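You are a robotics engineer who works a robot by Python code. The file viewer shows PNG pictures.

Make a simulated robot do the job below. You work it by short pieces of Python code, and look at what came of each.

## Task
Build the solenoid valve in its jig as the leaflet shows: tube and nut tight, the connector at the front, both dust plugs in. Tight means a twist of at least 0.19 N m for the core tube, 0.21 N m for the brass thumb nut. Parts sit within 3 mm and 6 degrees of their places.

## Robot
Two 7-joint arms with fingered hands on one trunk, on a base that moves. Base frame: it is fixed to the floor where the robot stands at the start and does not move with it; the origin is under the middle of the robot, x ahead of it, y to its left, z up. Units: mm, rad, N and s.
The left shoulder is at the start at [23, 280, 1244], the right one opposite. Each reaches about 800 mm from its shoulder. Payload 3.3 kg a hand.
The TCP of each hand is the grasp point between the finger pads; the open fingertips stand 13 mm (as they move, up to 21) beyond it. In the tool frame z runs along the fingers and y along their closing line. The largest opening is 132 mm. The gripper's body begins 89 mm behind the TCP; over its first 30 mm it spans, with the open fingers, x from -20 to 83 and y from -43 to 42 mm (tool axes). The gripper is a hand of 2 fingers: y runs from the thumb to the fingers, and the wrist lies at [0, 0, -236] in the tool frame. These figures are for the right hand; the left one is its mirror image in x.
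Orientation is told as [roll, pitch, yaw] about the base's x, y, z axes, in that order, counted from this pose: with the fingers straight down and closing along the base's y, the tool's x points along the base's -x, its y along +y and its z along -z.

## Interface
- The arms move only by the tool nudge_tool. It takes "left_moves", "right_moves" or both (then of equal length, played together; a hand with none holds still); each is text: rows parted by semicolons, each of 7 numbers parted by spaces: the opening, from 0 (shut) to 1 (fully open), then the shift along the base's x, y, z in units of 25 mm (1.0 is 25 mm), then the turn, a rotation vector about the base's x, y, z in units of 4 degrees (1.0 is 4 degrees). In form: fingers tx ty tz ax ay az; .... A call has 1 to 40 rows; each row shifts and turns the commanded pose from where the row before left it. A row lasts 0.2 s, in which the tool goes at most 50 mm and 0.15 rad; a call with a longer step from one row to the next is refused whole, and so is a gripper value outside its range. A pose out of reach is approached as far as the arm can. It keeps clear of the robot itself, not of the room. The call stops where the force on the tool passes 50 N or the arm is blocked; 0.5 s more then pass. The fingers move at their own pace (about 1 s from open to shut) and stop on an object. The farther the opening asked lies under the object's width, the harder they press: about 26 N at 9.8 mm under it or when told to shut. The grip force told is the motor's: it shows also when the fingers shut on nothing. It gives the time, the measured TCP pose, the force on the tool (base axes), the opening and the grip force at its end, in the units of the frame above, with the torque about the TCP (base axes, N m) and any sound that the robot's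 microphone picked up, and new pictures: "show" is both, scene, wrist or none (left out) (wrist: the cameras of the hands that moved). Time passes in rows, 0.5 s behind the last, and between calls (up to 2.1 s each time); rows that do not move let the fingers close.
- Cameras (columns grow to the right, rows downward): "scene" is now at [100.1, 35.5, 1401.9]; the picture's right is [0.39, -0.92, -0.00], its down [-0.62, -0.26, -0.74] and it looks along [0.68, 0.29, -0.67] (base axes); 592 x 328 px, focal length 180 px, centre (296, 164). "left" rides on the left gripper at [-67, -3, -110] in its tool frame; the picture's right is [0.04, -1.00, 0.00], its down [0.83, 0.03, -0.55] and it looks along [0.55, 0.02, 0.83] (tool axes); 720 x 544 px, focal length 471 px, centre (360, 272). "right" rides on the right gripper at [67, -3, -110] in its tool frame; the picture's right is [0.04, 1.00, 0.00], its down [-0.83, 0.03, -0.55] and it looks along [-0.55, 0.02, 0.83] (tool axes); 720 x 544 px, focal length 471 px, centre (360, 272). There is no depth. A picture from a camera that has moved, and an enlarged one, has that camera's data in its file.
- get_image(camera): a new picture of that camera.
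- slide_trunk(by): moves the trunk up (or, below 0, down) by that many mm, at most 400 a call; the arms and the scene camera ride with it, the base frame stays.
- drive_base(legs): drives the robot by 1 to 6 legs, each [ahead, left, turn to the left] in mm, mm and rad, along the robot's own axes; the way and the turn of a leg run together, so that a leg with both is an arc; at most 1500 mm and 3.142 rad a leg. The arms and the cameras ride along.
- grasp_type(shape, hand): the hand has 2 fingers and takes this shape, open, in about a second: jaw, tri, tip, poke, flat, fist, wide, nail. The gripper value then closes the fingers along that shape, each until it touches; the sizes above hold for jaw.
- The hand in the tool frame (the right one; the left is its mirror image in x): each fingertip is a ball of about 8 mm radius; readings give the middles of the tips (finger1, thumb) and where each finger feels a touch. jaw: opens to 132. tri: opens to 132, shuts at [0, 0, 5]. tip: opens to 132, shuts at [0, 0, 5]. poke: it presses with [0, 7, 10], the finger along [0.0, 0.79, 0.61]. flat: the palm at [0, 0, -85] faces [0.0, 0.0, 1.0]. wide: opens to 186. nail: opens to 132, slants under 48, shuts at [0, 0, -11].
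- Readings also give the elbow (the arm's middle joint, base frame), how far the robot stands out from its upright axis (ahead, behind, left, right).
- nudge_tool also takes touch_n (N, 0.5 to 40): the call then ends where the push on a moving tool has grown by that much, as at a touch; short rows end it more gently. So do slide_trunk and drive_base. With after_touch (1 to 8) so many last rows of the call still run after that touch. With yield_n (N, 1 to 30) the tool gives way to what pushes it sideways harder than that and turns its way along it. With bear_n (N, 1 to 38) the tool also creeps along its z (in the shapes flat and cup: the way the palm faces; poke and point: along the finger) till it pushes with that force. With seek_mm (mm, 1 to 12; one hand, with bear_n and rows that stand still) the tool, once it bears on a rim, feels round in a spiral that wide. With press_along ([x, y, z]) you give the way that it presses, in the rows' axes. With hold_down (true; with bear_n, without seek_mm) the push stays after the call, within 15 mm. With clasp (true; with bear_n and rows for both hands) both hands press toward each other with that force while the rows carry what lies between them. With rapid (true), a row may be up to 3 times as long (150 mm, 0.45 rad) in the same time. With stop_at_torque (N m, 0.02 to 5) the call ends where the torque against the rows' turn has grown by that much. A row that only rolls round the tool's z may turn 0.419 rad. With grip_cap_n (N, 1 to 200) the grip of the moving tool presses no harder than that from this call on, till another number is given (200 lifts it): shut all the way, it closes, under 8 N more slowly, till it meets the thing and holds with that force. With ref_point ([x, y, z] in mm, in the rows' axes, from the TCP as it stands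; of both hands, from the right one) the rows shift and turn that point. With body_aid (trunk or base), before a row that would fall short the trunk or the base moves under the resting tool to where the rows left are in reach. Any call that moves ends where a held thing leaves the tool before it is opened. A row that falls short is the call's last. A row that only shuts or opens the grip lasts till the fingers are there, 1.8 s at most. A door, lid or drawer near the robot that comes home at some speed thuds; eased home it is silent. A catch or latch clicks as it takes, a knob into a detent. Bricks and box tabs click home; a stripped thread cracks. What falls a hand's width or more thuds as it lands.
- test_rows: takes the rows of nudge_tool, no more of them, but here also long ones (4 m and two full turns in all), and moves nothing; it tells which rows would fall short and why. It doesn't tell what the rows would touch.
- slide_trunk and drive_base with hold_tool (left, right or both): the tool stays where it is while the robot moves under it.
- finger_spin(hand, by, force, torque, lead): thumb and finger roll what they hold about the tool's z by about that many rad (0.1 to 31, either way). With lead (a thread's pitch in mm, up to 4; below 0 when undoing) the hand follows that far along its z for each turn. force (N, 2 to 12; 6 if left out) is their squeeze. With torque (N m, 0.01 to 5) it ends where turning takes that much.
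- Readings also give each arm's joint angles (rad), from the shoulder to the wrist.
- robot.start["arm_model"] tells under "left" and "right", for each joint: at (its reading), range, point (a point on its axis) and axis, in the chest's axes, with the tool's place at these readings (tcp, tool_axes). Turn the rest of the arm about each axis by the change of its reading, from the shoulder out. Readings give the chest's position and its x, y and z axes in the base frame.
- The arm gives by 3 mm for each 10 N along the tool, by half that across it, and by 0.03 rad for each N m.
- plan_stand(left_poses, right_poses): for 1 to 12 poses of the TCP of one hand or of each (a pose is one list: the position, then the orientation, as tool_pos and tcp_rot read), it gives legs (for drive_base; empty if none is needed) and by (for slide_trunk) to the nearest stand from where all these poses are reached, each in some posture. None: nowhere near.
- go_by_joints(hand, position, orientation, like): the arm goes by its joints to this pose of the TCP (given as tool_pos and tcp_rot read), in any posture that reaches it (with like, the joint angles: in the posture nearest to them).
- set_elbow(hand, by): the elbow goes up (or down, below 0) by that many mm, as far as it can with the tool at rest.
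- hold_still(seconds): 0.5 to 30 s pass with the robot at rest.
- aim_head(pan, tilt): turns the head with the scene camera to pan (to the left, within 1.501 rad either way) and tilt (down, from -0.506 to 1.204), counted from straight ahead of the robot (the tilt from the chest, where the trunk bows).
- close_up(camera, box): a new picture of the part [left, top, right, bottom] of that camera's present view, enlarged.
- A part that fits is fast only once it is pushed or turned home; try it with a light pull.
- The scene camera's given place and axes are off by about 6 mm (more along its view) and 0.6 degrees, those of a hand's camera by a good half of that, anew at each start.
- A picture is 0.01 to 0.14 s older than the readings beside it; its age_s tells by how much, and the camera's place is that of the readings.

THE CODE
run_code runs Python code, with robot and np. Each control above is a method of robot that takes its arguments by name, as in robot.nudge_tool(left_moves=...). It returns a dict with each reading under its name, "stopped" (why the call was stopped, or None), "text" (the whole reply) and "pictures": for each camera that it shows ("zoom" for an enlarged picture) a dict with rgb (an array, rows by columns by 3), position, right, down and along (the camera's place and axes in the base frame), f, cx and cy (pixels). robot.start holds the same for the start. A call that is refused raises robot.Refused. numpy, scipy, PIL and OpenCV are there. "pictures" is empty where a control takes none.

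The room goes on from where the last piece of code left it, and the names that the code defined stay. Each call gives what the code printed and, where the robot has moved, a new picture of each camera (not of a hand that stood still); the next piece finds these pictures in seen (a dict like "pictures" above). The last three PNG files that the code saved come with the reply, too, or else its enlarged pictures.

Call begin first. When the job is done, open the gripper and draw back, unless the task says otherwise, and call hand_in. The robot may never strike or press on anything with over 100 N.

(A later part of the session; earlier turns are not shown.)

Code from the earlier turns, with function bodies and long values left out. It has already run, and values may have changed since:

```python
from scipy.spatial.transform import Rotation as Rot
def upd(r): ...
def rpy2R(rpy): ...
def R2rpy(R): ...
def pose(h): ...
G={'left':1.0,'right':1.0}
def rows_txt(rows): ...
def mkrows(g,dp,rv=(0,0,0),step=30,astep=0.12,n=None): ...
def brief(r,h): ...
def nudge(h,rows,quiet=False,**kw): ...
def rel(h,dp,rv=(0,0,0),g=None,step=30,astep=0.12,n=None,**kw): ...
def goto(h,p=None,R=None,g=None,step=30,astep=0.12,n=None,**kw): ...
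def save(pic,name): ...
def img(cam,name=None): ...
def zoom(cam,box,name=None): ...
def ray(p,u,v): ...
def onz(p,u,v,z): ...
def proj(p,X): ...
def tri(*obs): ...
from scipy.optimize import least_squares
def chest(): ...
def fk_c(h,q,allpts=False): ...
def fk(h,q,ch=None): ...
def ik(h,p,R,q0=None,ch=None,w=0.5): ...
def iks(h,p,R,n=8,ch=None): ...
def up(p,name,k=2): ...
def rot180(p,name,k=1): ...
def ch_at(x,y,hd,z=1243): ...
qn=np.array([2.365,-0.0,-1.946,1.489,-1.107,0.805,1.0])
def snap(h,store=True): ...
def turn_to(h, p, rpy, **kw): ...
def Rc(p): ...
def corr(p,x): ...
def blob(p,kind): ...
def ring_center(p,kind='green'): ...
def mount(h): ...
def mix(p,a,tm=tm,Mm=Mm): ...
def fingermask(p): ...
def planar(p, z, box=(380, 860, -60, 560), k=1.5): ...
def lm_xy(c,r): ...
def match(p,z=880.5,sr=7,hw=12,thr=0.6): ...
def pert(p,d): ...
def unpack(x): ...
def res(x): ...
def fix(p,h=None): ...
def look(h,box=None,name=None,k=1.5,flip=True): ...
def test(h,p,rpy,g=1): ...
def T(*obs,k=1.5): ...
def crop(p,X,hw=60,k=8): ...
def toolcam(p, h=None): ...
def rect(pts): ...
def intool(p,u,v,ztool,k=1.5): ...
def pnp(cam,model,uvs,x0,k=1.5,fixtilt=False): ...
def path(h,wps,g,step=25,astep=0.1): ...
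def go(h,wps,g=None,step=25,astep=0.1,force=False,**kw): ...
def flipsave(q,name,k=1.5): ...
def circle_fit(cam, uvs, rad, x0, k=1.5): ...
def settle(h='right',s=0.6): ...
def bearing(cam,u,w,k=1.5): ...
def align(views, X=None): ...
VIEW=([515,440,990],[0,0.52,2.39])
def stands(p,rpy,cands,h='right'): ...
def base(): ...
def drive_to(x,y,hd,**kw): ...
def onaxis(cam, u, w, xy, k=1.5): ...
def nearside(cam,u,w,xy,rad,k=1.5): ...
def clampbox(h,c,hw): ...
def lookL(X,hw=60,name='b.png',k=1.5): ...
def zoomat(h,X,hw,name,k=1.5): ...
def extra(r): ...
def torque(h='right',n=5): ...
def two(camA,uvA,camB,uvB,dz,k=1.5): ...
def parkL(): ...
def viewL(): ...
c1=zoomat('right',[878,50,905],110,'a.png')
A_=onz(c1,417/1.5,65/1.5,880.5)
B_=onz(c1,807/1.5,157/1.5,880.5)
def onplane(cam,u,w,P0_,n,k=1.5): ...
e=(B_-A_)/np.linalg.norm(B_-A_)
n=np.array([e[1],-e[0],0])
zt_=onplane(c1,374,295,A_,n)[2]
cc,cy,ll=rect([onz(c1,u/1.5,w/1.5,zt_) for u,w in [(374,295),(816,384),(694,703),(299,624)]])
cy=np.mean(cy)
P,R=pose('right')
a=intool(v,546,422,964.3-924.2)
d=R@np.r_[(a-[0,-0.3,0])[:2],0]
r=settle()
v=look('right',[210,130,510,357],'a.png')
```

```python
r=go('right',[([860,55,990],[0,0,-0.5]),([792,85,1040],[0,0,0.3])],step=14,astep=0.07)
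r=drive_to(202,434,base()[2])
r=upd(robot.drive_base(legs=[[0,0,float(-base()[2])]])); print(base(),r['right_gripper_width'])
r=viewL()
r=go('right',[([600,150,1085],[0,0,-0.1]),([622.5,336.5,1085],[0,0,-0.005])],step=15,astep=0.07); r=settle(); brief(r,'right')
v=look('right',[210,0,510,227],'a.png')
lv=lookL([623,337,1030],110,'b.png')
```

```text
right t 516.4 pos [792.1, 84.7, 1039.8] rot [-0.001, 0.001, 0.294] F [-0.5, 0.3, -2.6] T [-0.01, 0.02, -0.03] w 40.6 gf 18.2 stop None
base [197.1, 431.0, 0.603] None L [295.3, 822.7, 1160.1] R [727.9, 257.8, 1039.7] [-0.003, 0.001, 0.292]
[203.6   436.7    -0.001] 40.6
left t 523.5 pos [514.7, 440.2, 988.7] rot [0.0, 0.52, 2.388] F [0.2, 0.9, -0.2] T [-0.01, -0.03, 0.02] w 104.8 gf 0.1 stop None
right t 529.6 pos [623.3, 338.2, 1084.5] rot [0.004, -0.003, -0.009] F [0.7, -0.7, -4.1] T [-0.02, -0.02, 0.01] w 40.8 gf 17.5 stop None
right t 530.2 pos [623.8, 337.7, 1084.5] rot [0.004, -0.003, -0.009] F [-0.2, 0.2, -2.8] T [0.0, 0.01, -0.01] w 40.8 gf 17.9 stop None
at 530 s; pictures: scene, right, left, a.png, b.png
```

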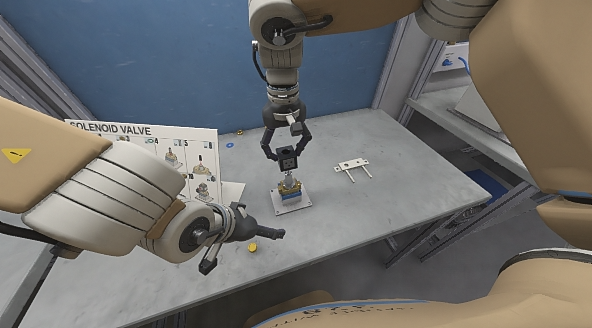

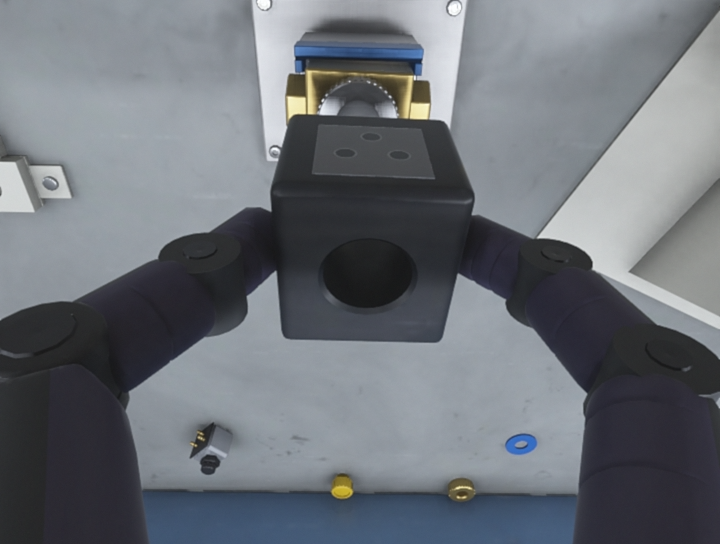

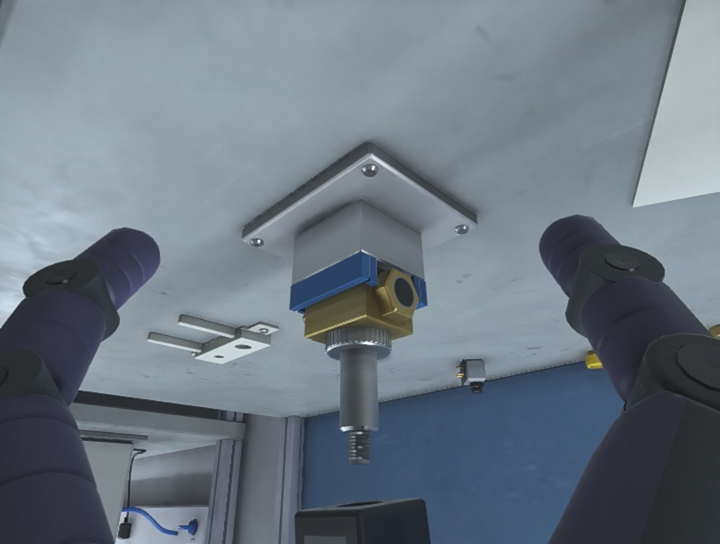

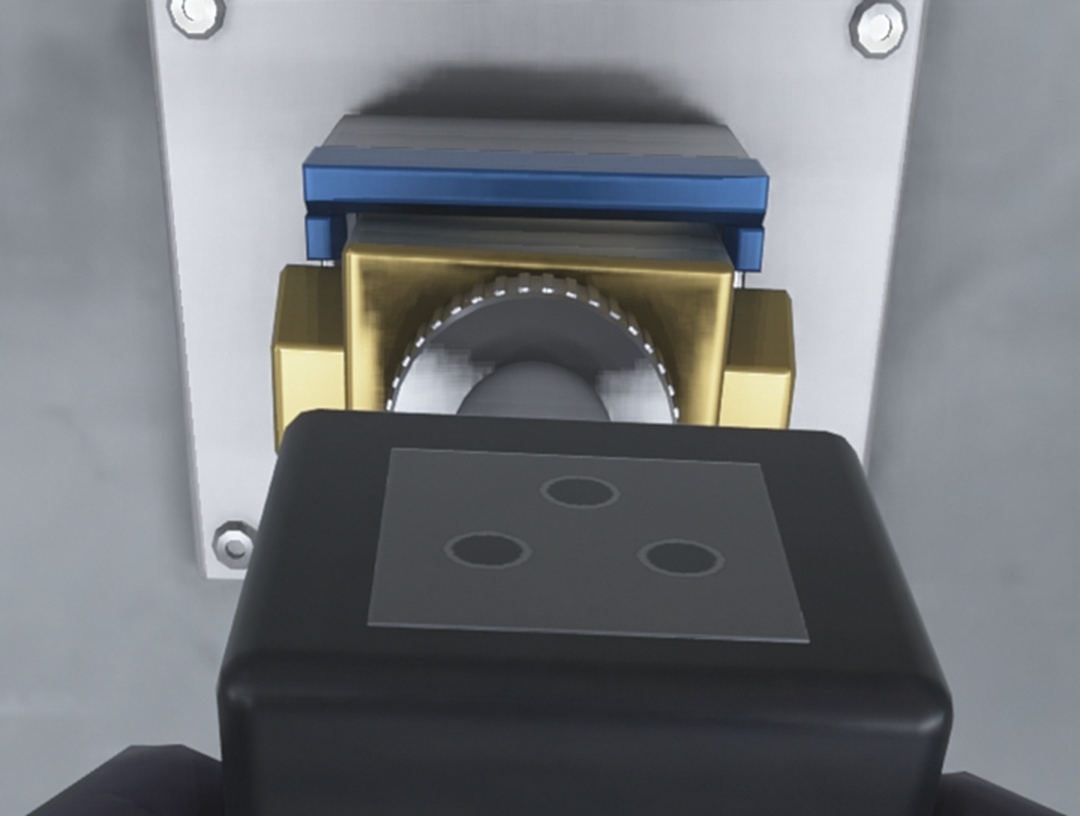

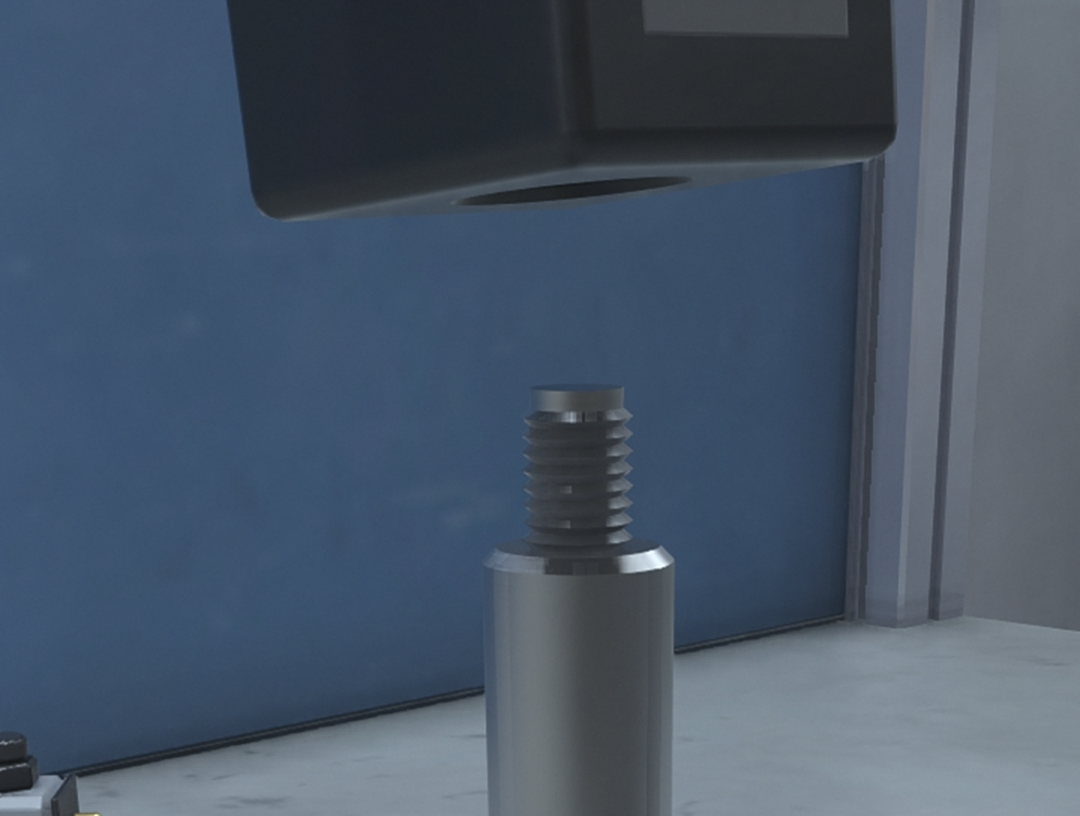

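```python
def fitpose(obs,X0,rv0=(0,0,0),k=1.5):
    def f(x):
        R=Rot.from_rotvec(x[3:]).as_matrix()
        return np.concatenate([(proj(c,R@np.array(m,float)+x[:3])-np.array(uv)/k)*470/c['f'] for c,m,uv in obs])
    s=least_squares(f,np.r_[X0,rv0],x_scale=[1,1,1,.01,.01,.01]); return s.x,np.round(s.fun,1)
vfull=look('right')
obs=[(v,(-24,-14.15,8),(391,448)),(v,(-24,14.15,8),(760,464)),(v,(-24,-14.15,36.2),(369,625)),(v,(-24,14.15,36.2),(808,641)),
 (v,(-24,-22.8,44),(217,680)),(v,(-24,22.8,44),(955,708)),(vfull,(24,22.8,44),(441*1.5,344*1.5)),(vfull,(24,-22.8,44),(281*1.5,339*1.5)),(vfull,(0,0,44),(368*1.5,277*1.5))]
x,e=fitpose(obs,[623,337,1047]); print(x,e)
print(align([(lv,(573,191),(577,388))]))
print('body',onz(v,343/1.5,246/1.5,960),onz(v,735/1.5,262/1.5,960))
```

```text
[ 621.205  338.643 1048.375   -0.013    0.103   -0.019] [ 0.4  0.2 -0.7  0.6 -0.3 -0.4 -0.8  0.4 -0.4 -0.3  1.6  0.6  0.5 -0.6
  0.3 -0.2 -0.6 -0.3]
lateral offsets [-0.07]
[-0.047 -0.046]
body [601.932 311.777 960.   ] [602.16  361.635 960.   ]
at 530 s; pictures: none, as the robot has not moved
```

```python
P,R=pose('right'); ref=x[:3]-P
r=rel('right',[1.8,-2.0,-14],[0.013,-0.103,0.019],n=6,ref_point=[float(a) for a in ref]); r=settle(); brief(r,'right')
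v=look('right',[210,0,510,227],'a.png')
lv=lookL([623,337,1030],110,'b.png')
```

```text
right t 531.8 pos [619.4, 334.8, 1070.5] rot [0.017, -0.102, 0.007] F [0.8, -0.1, -2.8] T [-0.01, 0.08, 0.0] w 40.8 gf 18.0 stop None
right t 532.4 pos [621.5, 334.0, 1070.0] rot [0.017, -0.1, 0.007] F [-0.3, -0.5, -3.1] T [-0.01, 0.02, -0.04] w 40.8 gf 18.5 stop None
at 532 s; pictures: scene, right, a.png, b.png
```

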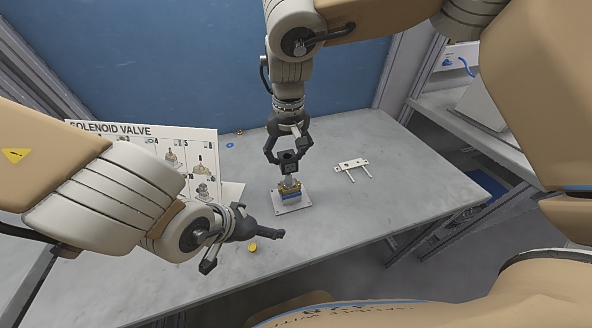

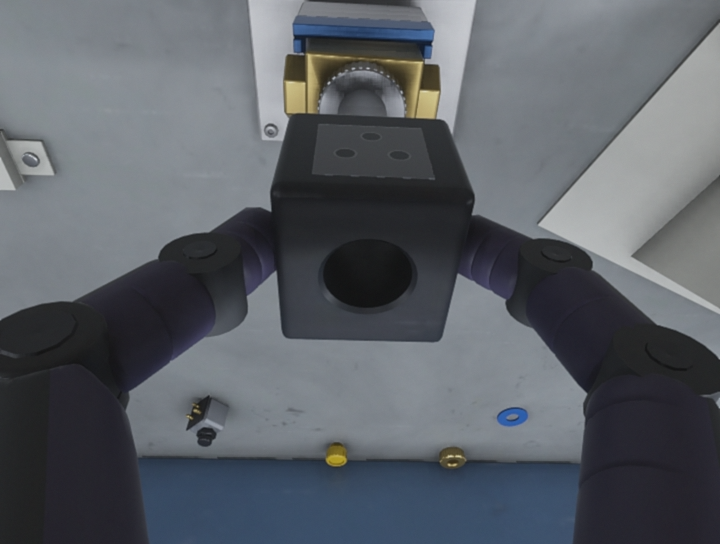

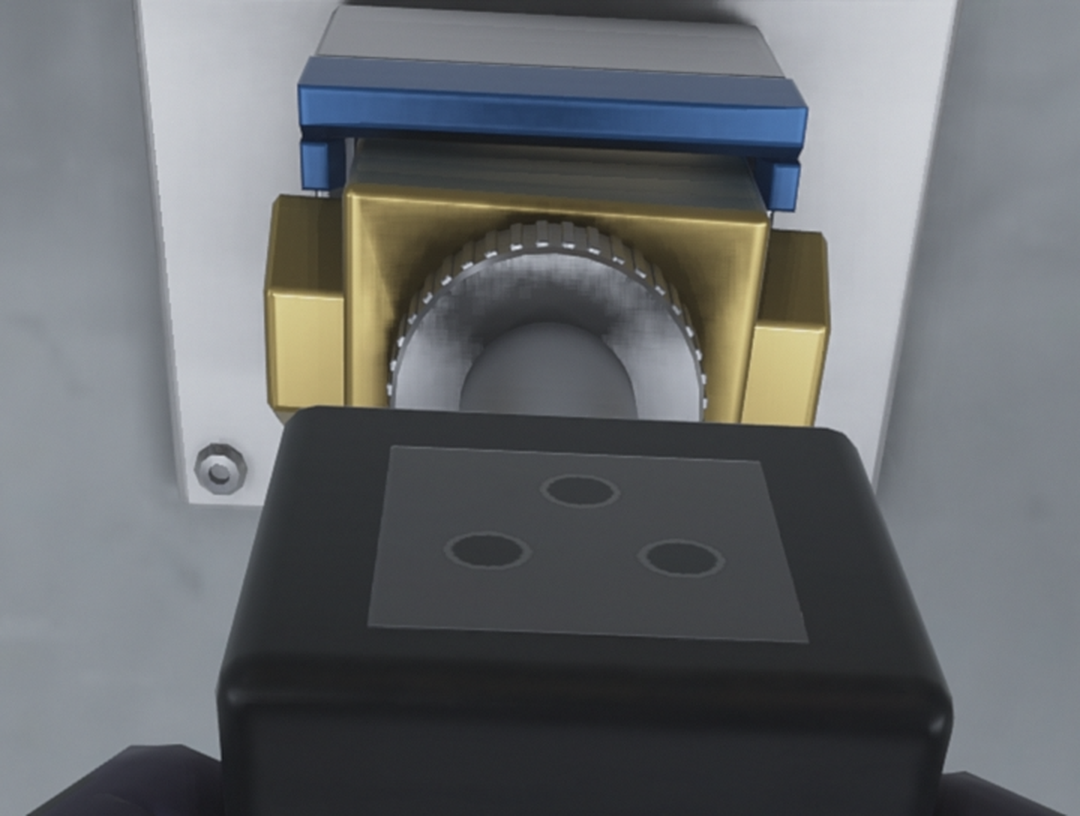

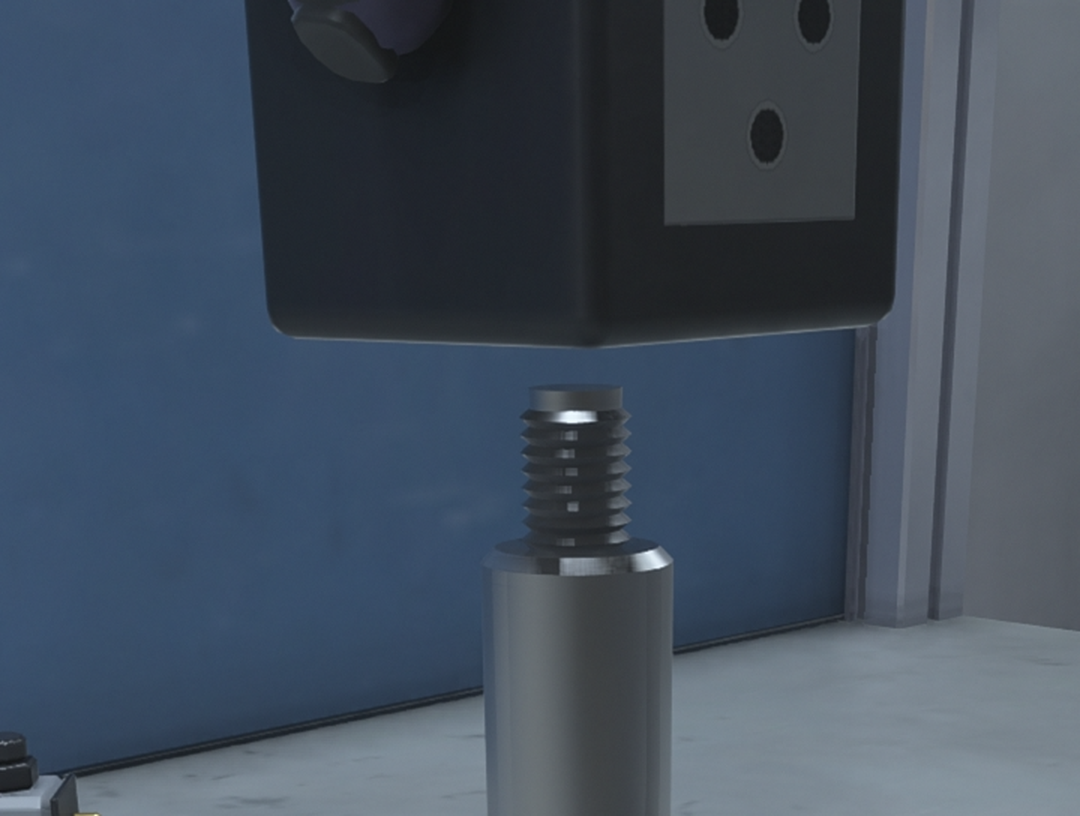

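```python
vfull=look('right')
def coilobs(v,vfull): return [(v,(-24,-14.15,8),(391,446)),(v,(-24,14.15,8),(761,462)),(v,(-24,-14.15,36.2),(369,626)),(v,(-24,14.15,36.2),(808,642)),
 (v,(-24,-22.8,44),(217,682)),(v,(-24,22.8,44),(955,710)),(vfull,(24,22.8,44),(441*1.5,344*1.5)),(vfull,(24,-22.8,44),(281*1.5,339*1.5)),(vfull,(0,0,44),(368*1.5,277*1.5))]
x,e=fitpose(coilobs(v,vfull),[623,337,1035]); print(x)
a,b=onz(v,344/1.5,179/1.5,960),onz(v,771/1.5,210/1.5,960); print(a,b,np.arctan2(-(b-a)[0],(b-a)[1]), onz(v,547/1.5,385/1.5,970))
d=align([(v,proj(v,x[:3])*1.5,(547.5,385)),(lv,(580,325),(576,388))]); print(d)
r=rel('right',[d[0],d[1],-17],n=5,touch_n=3); r=settle(); brief(r,'right')
v=look('right',[210,0,510,227],'a.png')
lv=lookL([623,337,1015],110,'b.png')
```

```text
[ 621.603  335.577 1034.587   -0.001    0.012   -0.001]
[599.766 311.145 960.   ] [600.681 360.813 960.   ] -0.018424974339896278 [618.809 335.481 970.   ]
lateral offsets [0.22 0.53]
[0.483 0.27 ]
right t 533.9 pos [621.1, 335.7, 1053.6] rot [0.017, -0.1, 0.007] F [0.8, 1.2, -3.6] T [0.01, -0.01, 0.0] w 40.8 gf 17.9 stop None
right t 534.5 pos [621.1, 335.7, 1053.8] rot [0.017, -0.1, 0.007] F [-1.0, -0.5, -2.9] T [-0.01, 0.02, 0.03] w 40.8 gf 17.9 stop None
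at 534 s; pictures: scene, right, a.png, b.png
```

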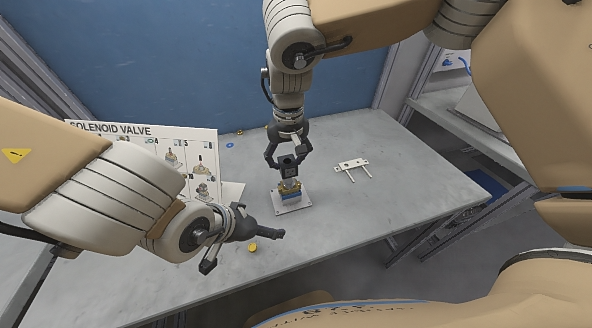

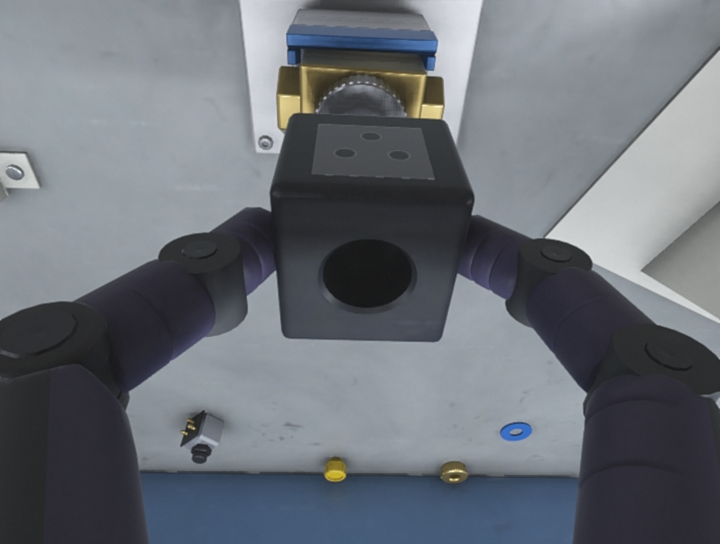

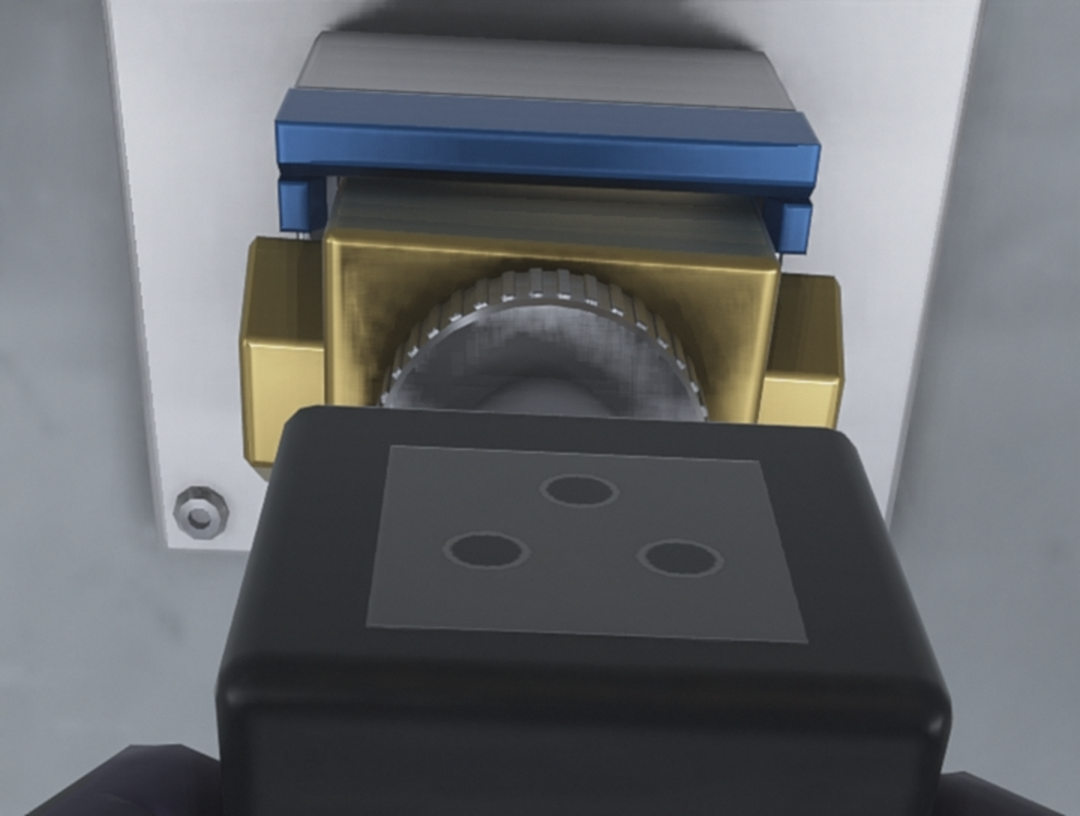

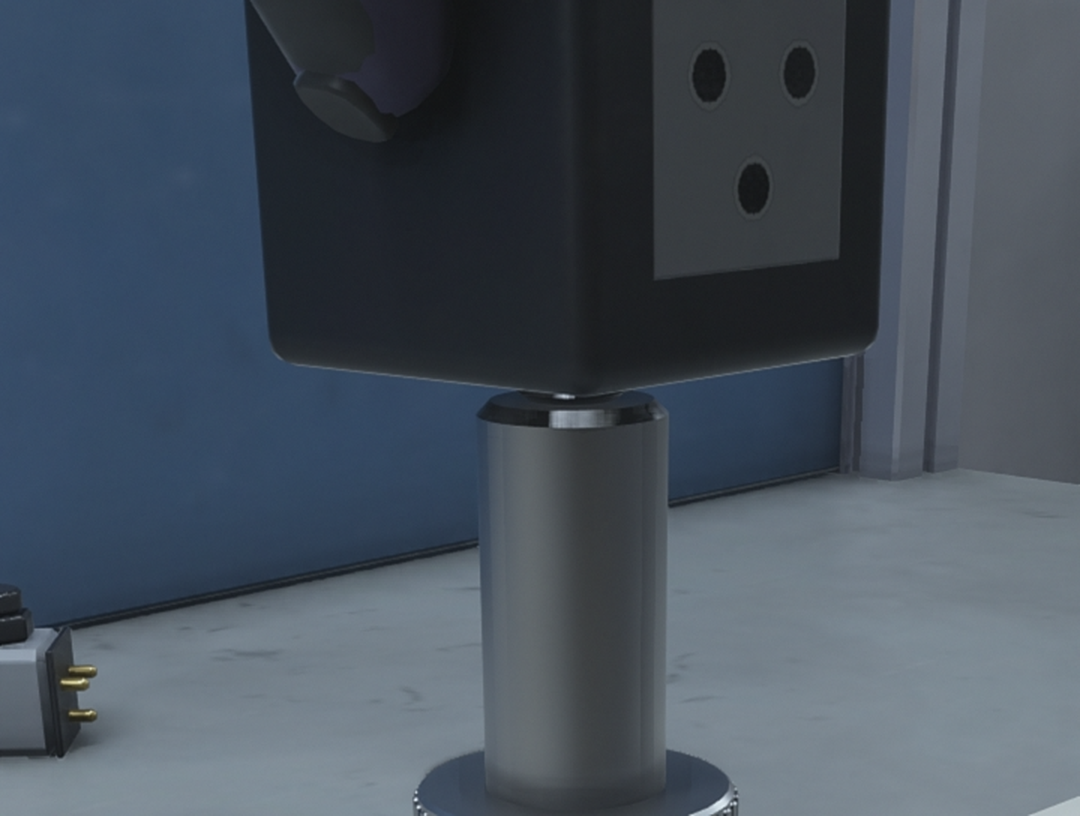

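```python
r=rel('right',[0,0,-52],step=2,touch_n=5); r=settle(); brief(r,'right'); print(r['right_mean force'])
v=look('right',[210,40,510,267],'a.png')
lv=lookL([623,337,990],120,'b.png')
```

```text
right t 540.2 pos [621.4, 335.0, 1006.5] rot [0.017, -0.1, 0.007] F [-0.2, -0.2, -2.0] T [0.01, 0.04, 0.0] w 40.8 gf 18.4 stop stopped in row 26 (right hand): the force on the tool changed by as much as was asked; the commanded pose now lies on the row's line, as far along as the tool got
right t 540.8 pos [621.4, 335.0, 1006.5] rot [0.017, -0.1, 0.007] F [-0.3, -0.6, -1.2] T [-0.02, -0.02, 0.0] w 40.8 gf 18.0 stop None
[-0.13, -0.49, -1.35]
at 541 s; pictures: scene, right, a.png, b.png
```

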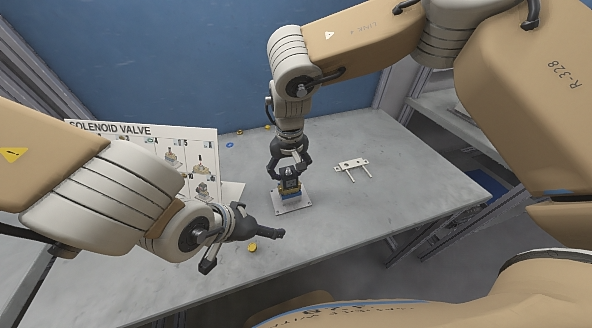

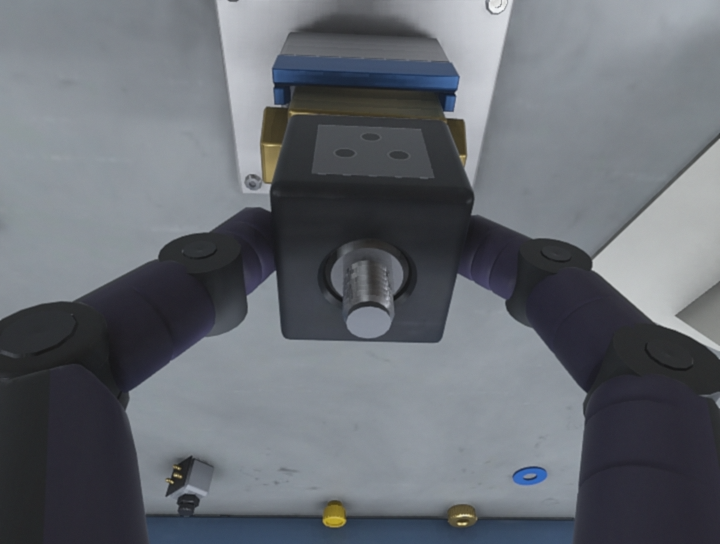

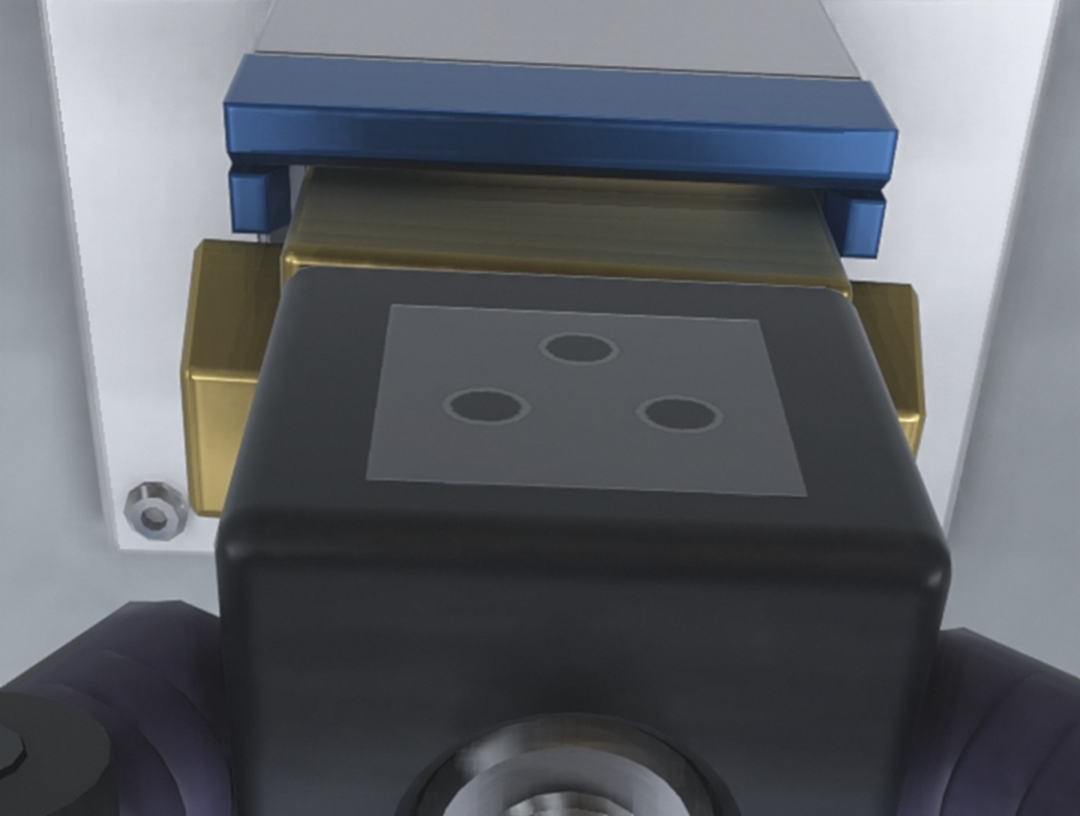

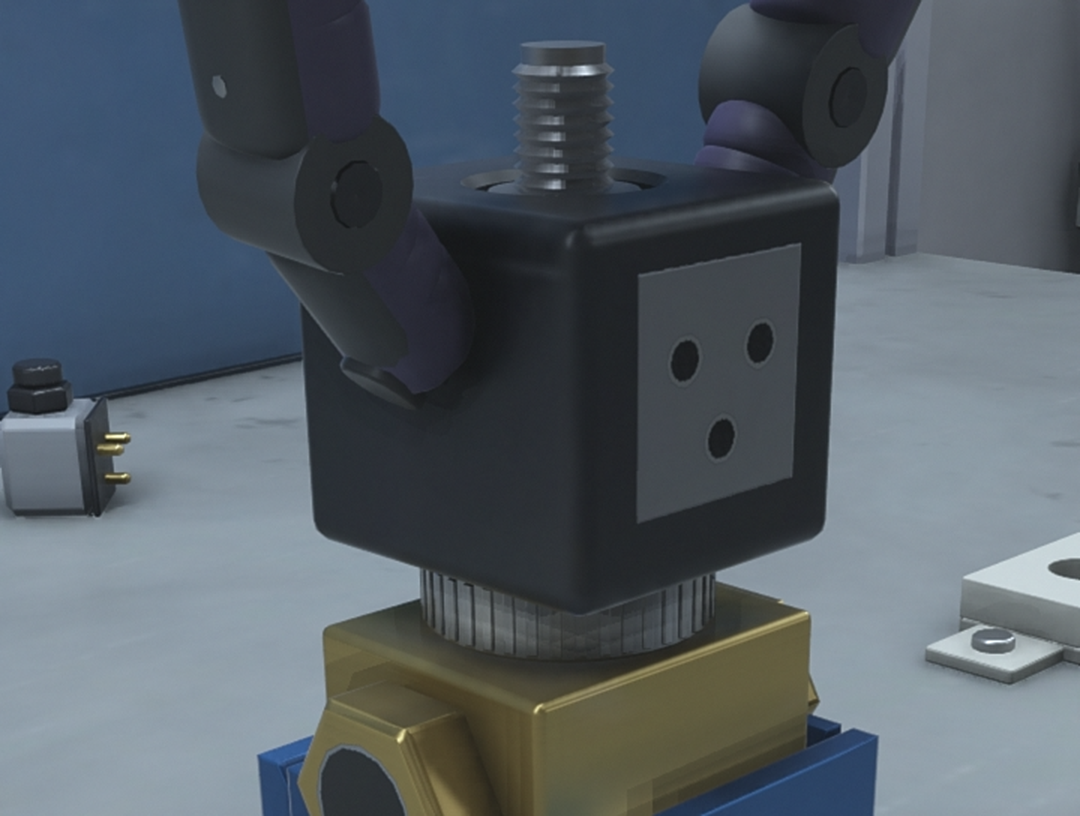

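```python
r=rel('right',[0,0,-0.4])
r=nudge('right',[[66/132,0,0,0,0,0,0]]*3)
r=rel('right',[0,0,60],step=10)
r=parkL()
r=go('right',[([640,200,1070],[0,0,0.8]),([660,130,1030],[0,-0.1,2.0]),([640,130,990],[0,-0.5,2.5])],g=1.0,astep=0.14); settle()
bk=look('right'); bk=flipsave(bk,'a.png')
```

```text
right t 541.1 pos [621.4, 335.0, 1006.5] rot [0.017, -0.1, 0.007] F [-1.0, -0.9, -0.8] T [0.0, -0.02, 0.01] w 40.8 gf 18.0 stop None
right t 542.7 pos [621.6, 335.9, 1004.9] rot [0.017, -0.102, 0.007] F [0.3, -1.1, 0.7] T [0.0, 0.01, 0.01] w 65.8 gf 0.1 stop None
right t 544.3 pos [620.3, 335.4, 1065.5] rot [0.017, -0.102, 0.007] F [0.6, -0.1, -0.7] T [0.01, -0.02, -0.02] w 65.8 gf 0.0 stop None
left t 548.3 pos [500.6, 699.3, 1160.0] rot [-0.002, -0.002, 3.106] F [-0.3, 0.0, 1.0] T [-0.01, 0.01, 0.02] w 104.8 gf 0.1 stop None
NOT MOVED: right hand would fall short: row 20 (row 20: joint 3 at its end (1 is at the shoulder); short by 8.0 mm and 0.122 rad; another posture of the arm reaches the last pose; with body_aid the robot looks for a place from which the rows are in reach)
right fingertips at the last pose, as now bent (base frame): [[614.0, 98.0, 985.0], [663.0, 164.0, 985.0]]
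at 549 s; pictures: scene, right, left, a.png
```

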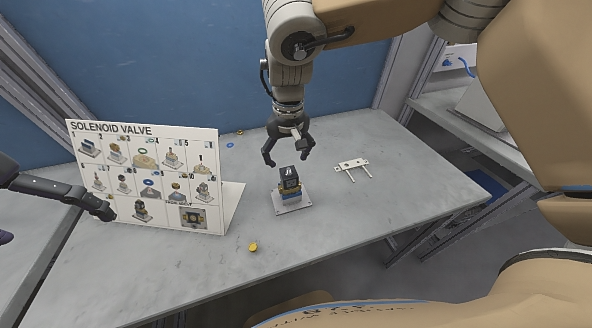

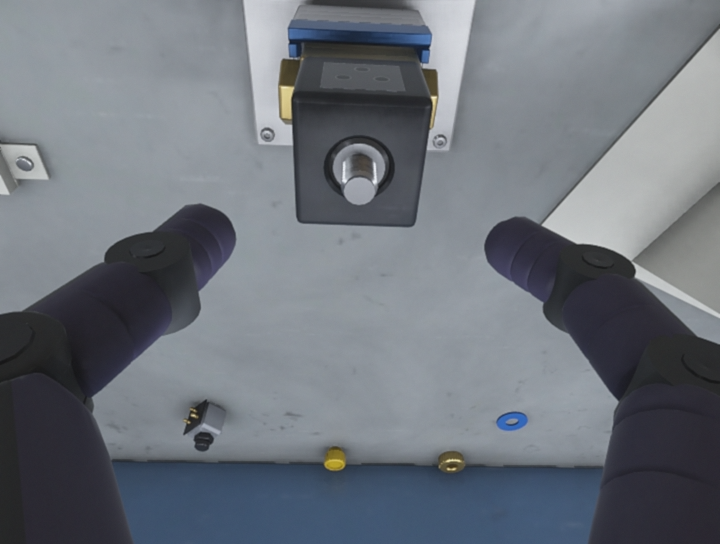

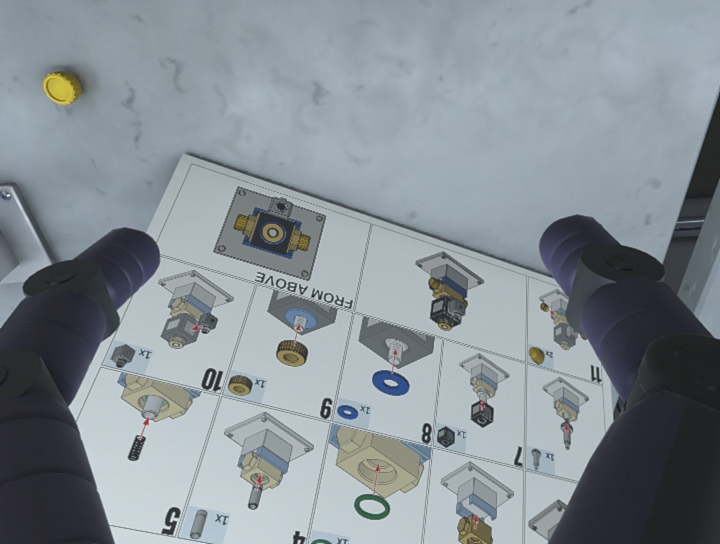

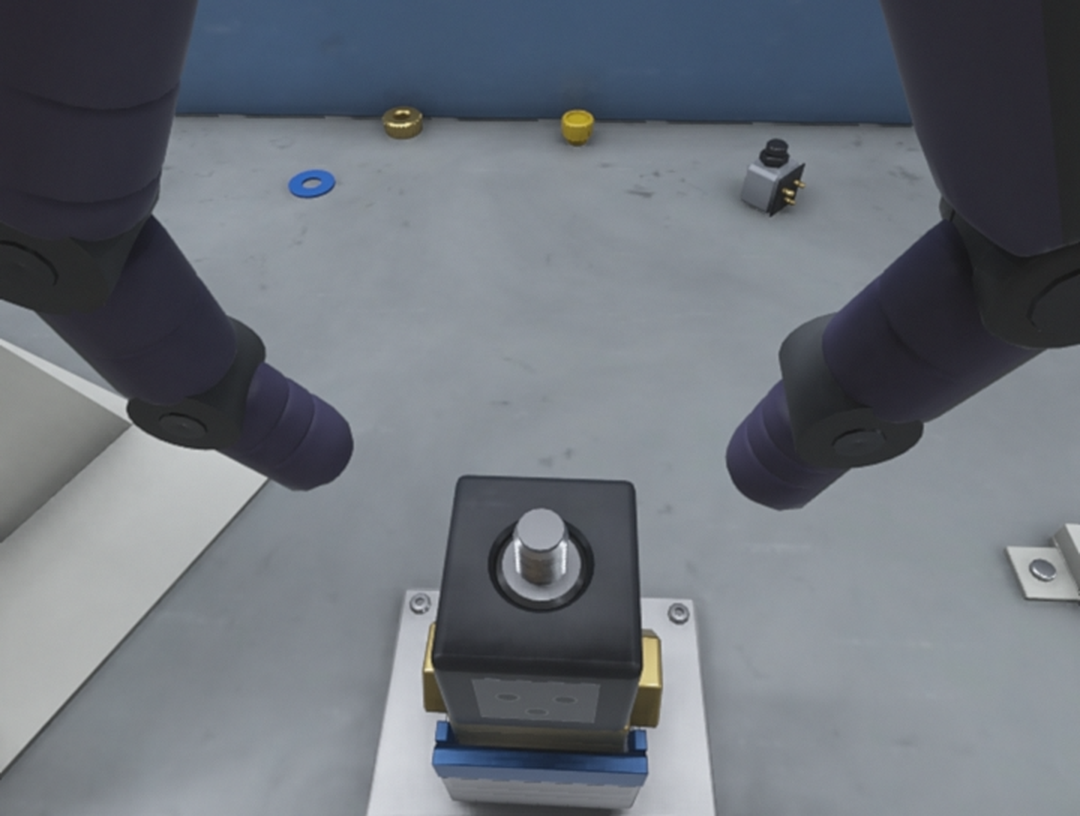

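```python
r=go('right',[([640,200,1070],[0,0,0.8]),([650,140,1030],[0,-0.05,2.0]),([610,150,990],[0,-0.3,2.5])],g=1.0,astep=0.14); settle()
bk=look('right'); bk=flipsave(bk,'a.png')
```

```text
right t 553.3 pos [610.9, 149.7, 988.9] rot [-0.007, -0.302, 2.506] F [-0.7, 0.4, 0.5] T [0.01, 0.02, 0.01] w 130.3 gf 0.1 stop None
at 554 s; pictures: scene, right, a.png
```

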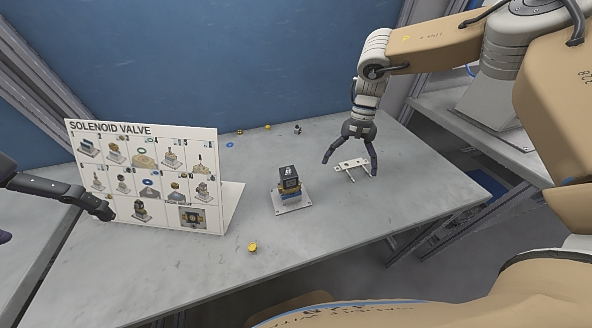

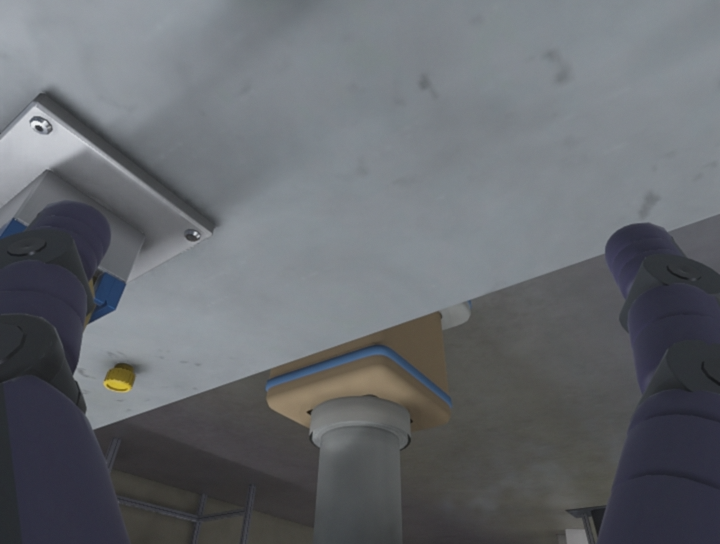

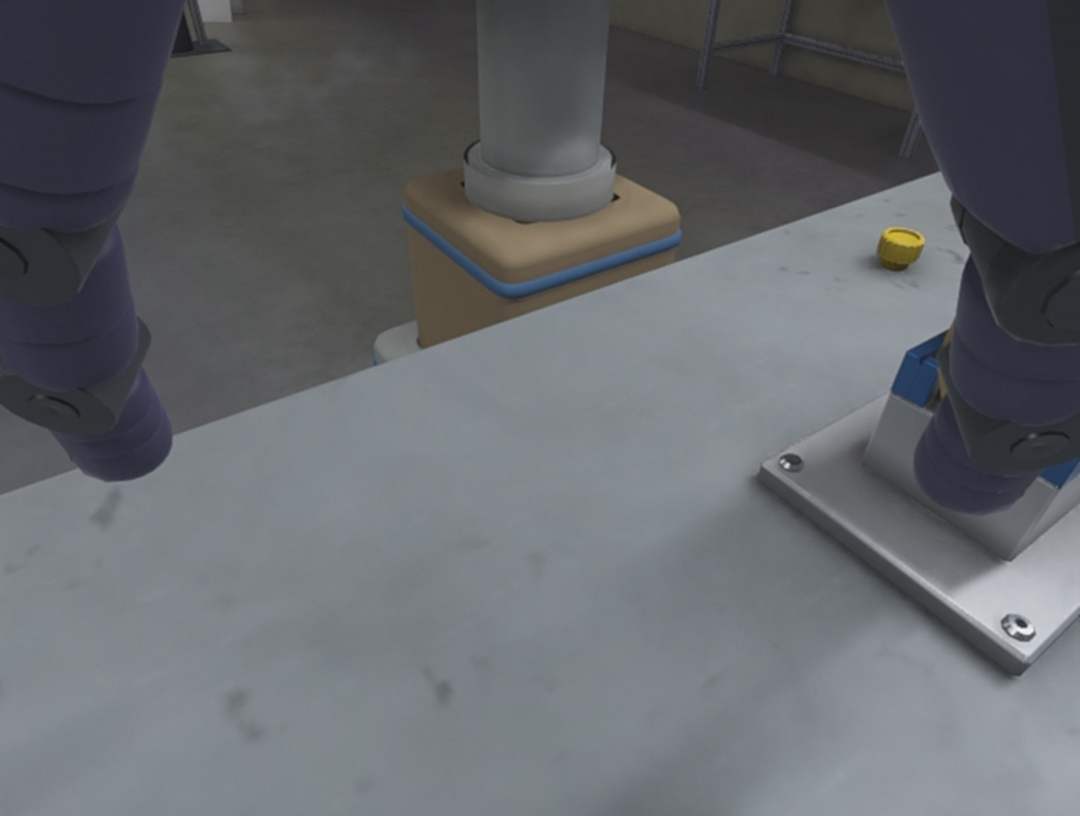

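```python
LF=np.array([[562,541,880],[698,485,1148],[868,863,1144],[732,919,880]],float)
gs=np.linspace(0,1,25); LFp=np.array([(1-a)*((1-b)*LF[0]+b*LF[1])+a*((1-b)*LF[3]+b*LF[2]) for a in gs for b in gs])
def links(h,q,ch):
    c,C=ch; P,R,pts=fk_c(h,q,True); pts=[c+C@p for p in pts]+[c+C@P]
    return [pts[1],pts[3],pts[5],pts[7]]
def segd(a,b,X):
    t=np.clip((X-a)@(b-a)/((b-a)@(b-a)),0,1); return np.linalg.norm(X-a-t[:,None]*(b-a),axis=1).min()
def stands(p,rpy,cands,h='right',dz=0):
    print(p,rpy)
    for st in cands:
        ch=ch_at(*st,1243+dz); q,e,mg=ik(h,np.array(p,float),rpy2R(rpy),qn,ch); l=links(h,q,ch)
        print('  ',st,q,round(e,1),round(mg,2),'leaflet',[int(segd(l[i],l[i+1],LFp)) for i in range(3)],'elbow',l[1].round())
C=[(290,400,1.1),(290,440,1.0),(290,360,1.2),(300,400,1.3),(290,470,0.9)]
stands([972,517,878],[0,0,0.4],C); stands([960,500,980],[0,0,0.4],C)
stands([1047,465,885],[0,-0.35,0],C); stands([1037,332,890],[0,-0.35,0],C)
```

```text
[972, 517, 878] [0, 0, 0.4]
   (290, 400, 1.1) [ 1.636  0.899 -2.08   0.899 -1.212  0.31   0.749] 0.0 0.25 leaflet [169, 192, 238] elbow [ 832.  377. 1239.]
   (290, 440, 1.0) [ 1.63   0.814 -2.098  0.855 -1.204  0.34   0.697] 0.0 0.26 leaflet [157, 180, 238] elbow [ 822.  386. 1239.]
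   (290, 360, 1.2) [ 1.636  0.974 -2.066  0.913 -1.22   0.293  0.784] 0.0 0.25 leaflet [178, 199, 238] elbow [ 840.  370. 1239.]
   (300, 400, 1.3) [ 1.598  1.381 -1.867  1.287 -1.298  0.079  0.817] 0.0 0.17 leaflet [164, 225, 238] elbow [ 870.  351. 1236.]
   (290, 470, 0.9) [ 1.612  0.669 -2.153  0.72  -1.19   0.429  0.629] 0.0 0.28 leaflet [140, 158, 238] elbow [ 804.  404. 1234.]
[960, 500, 980] [0, 0, 0.4]
   (290, 400, 1.1) [ 2.082  0.974 -2.342  1.18  -1.35   0.381  0.842] 0.0 0.12 leaflet [212, 237, 232] elbow [ 833.  339. 1312.]
   (290, 440, 1.0) [ 2.049  0.896 -2.337  1.152 -1.324  0.416  0.797] 0.0 0.14 leaflet [204, 231, 232] elbow [ 821.  348. 1314.]
   (290, 360, 1.2) [ 2.115  1.047 -2.349  1.184 -1.381  0.351  0.87 ] 0.0 0.09 leaflet [219, 241, 232] elbow [ 842.  333. 1308.]
   (300, 400, 1.3) [ 2.442  1.333 -2.566  1.387 -1.466  0.208  0.869] 20.1 0.0 leaflet [179, 240, 233] elbow [ 866.  343. 1291.]
   (290, 470, 0.9) [ 1.997  0.777 -2.339  1.062 -1.296  0.478  0.739] 0.0 0.17 leaflet [198, 221, 232] elbow [ 805.  361. 1314.]
[1047, 465, 885] [0, -0.35, 0]
   (290, 400, 1.1) [ 1.48   1.174 -1.728  1.171 -1.161 -0.253  1.092] 0.0 0.3 leaflet [206, 230, 255] elbow [ 844.  299. 1224.]
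   (290, 440, 1.0) [ 1.486  1.098 -1.734  1.128 -1.145 -0.237  1.026] 0.0 0.32 leaflet [196, 221, 255] elbow [ 832.  306. 1223.]
   (290, 360, 1.2) [ 1.463  1.244 -1.709  1.191 -1.176 -0.264  1.141] 0.0 0.29 leaflet [215, 236, 255] elbow [ 853.  294. 1225.]
   (300, 400, 1.3) [ 0.352  1.595 -0.672  1.49  -1.114 -0.279  1.201] 0.0 0.35 leaflet [183, 243, 255] elbow [ 865.  293. 1240.]
   (290, 470, 0.9) [ 1.528  0.977 -1.818  1.041 -1.105 -0.174  0.979] 0.0 0.36 leaflet [188, 209, 255] elbow [ 818.  318. 1226.]
[1037, 332, 890] [0, -0.35, 0]
   (290, 400, 1.1) [ 0.621  1.611 -0.935  1.511 -1.059 -0.247  1.002] 0.0 0.41 leaflet [251, 294, 302] elbow [ 821.  179. 1243.]
   (290, 440, 1.0) [ 1.013  1.517 -1.237  1.429 -1.111 -0.27   0.877] 0.0 0.36 leaflet [244, 289, 302] elbow [ 805.  186. 1228.]
   (290, 360, 1.2) [ 1.15   1.679 -1.48   1.557 -1.063 -0.26   1.071] 0.0 0.4 leaflet [259, 297, 302] elbow [ 833.  173. 1247.]
   (300, 400, 1.3) [ 1.441  1.992 -1.793  1.678 -1.013 -0.269  0.958] 0.0 0.45 leaflet [204, 293, 302] elbow [ 820.  183. 1250.]
   (290, 470, 0.9) [ 1.293  1.402 -1.493  1.332 -1.113 -0.254  0.797] 0.0 0.35 leaflet [242, 282, 302] elbow [ 793.  196. 1223.]
at 554 s; pictures: none, as the robot has not moved
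```

```python
def to_far(yaw=0.3):
    r=drive_to(202,434,0.6)
    r=drive_to(288,440,base()[2],touch_n=10)
    r=go('right',[([880,390,1000],[0,0,yaw])],step=18,astep=0.08)
    if r is None: return
    r=upd(robot.drive_base(legs=[[0,0,float(1.0-base()[2])]],hold_tool='right')); print(base(),r['stopped']); brief(r,'right')
    return r
r=go('right',[([600,120,1030],[0,0,1.5]),([535,-10,1045],[0,0,0])],g=0.5,astep=0.14)
if r: r=to_far()
r=upd(robot.aim_head(pan=-0.8,tilt=0.7))
```

```text
right t 558.7 pos [534.1, -8.9, 1045.6] rot [0.001, 0.001, 0.003] F [0.3, 0.2, 0.6] T [0.0, -0.02, 0.01] w 66.0 gf 0.2 stop None
base [202.0, 431.0, 0.601] None L [293.4, 818.3, 1161.2] R [725.0, 254.9, 1045.7] [-0.001, 0.003, 0.609]
base [288.4, 439.9, 0.608] None L [379.7, 827.4, 1161.8] R [810.1, 263.9, 1045.4] [0.001, 0.001, 0.609]
right t 566.5 pos [881.0, 389.6, 1000.6] rot [-0.003, 0.004, 0.296] F [0.6, 0.1, 0.4] T [-0.03, -0.03, -0.01] w 66.0 gf 0.1 stop None
[284.5   439.4     0.912] None
right t 569.4 pos [882.4, 388.3, 1000.0] rot [0.004, 0.006, 0.295] F [-0.2, -0.2, 0.4] T [-0.02, 0.03, 0.0] w 66.0 gf 0.0 stop None
at 571 s; pictures: scene, right, left
```

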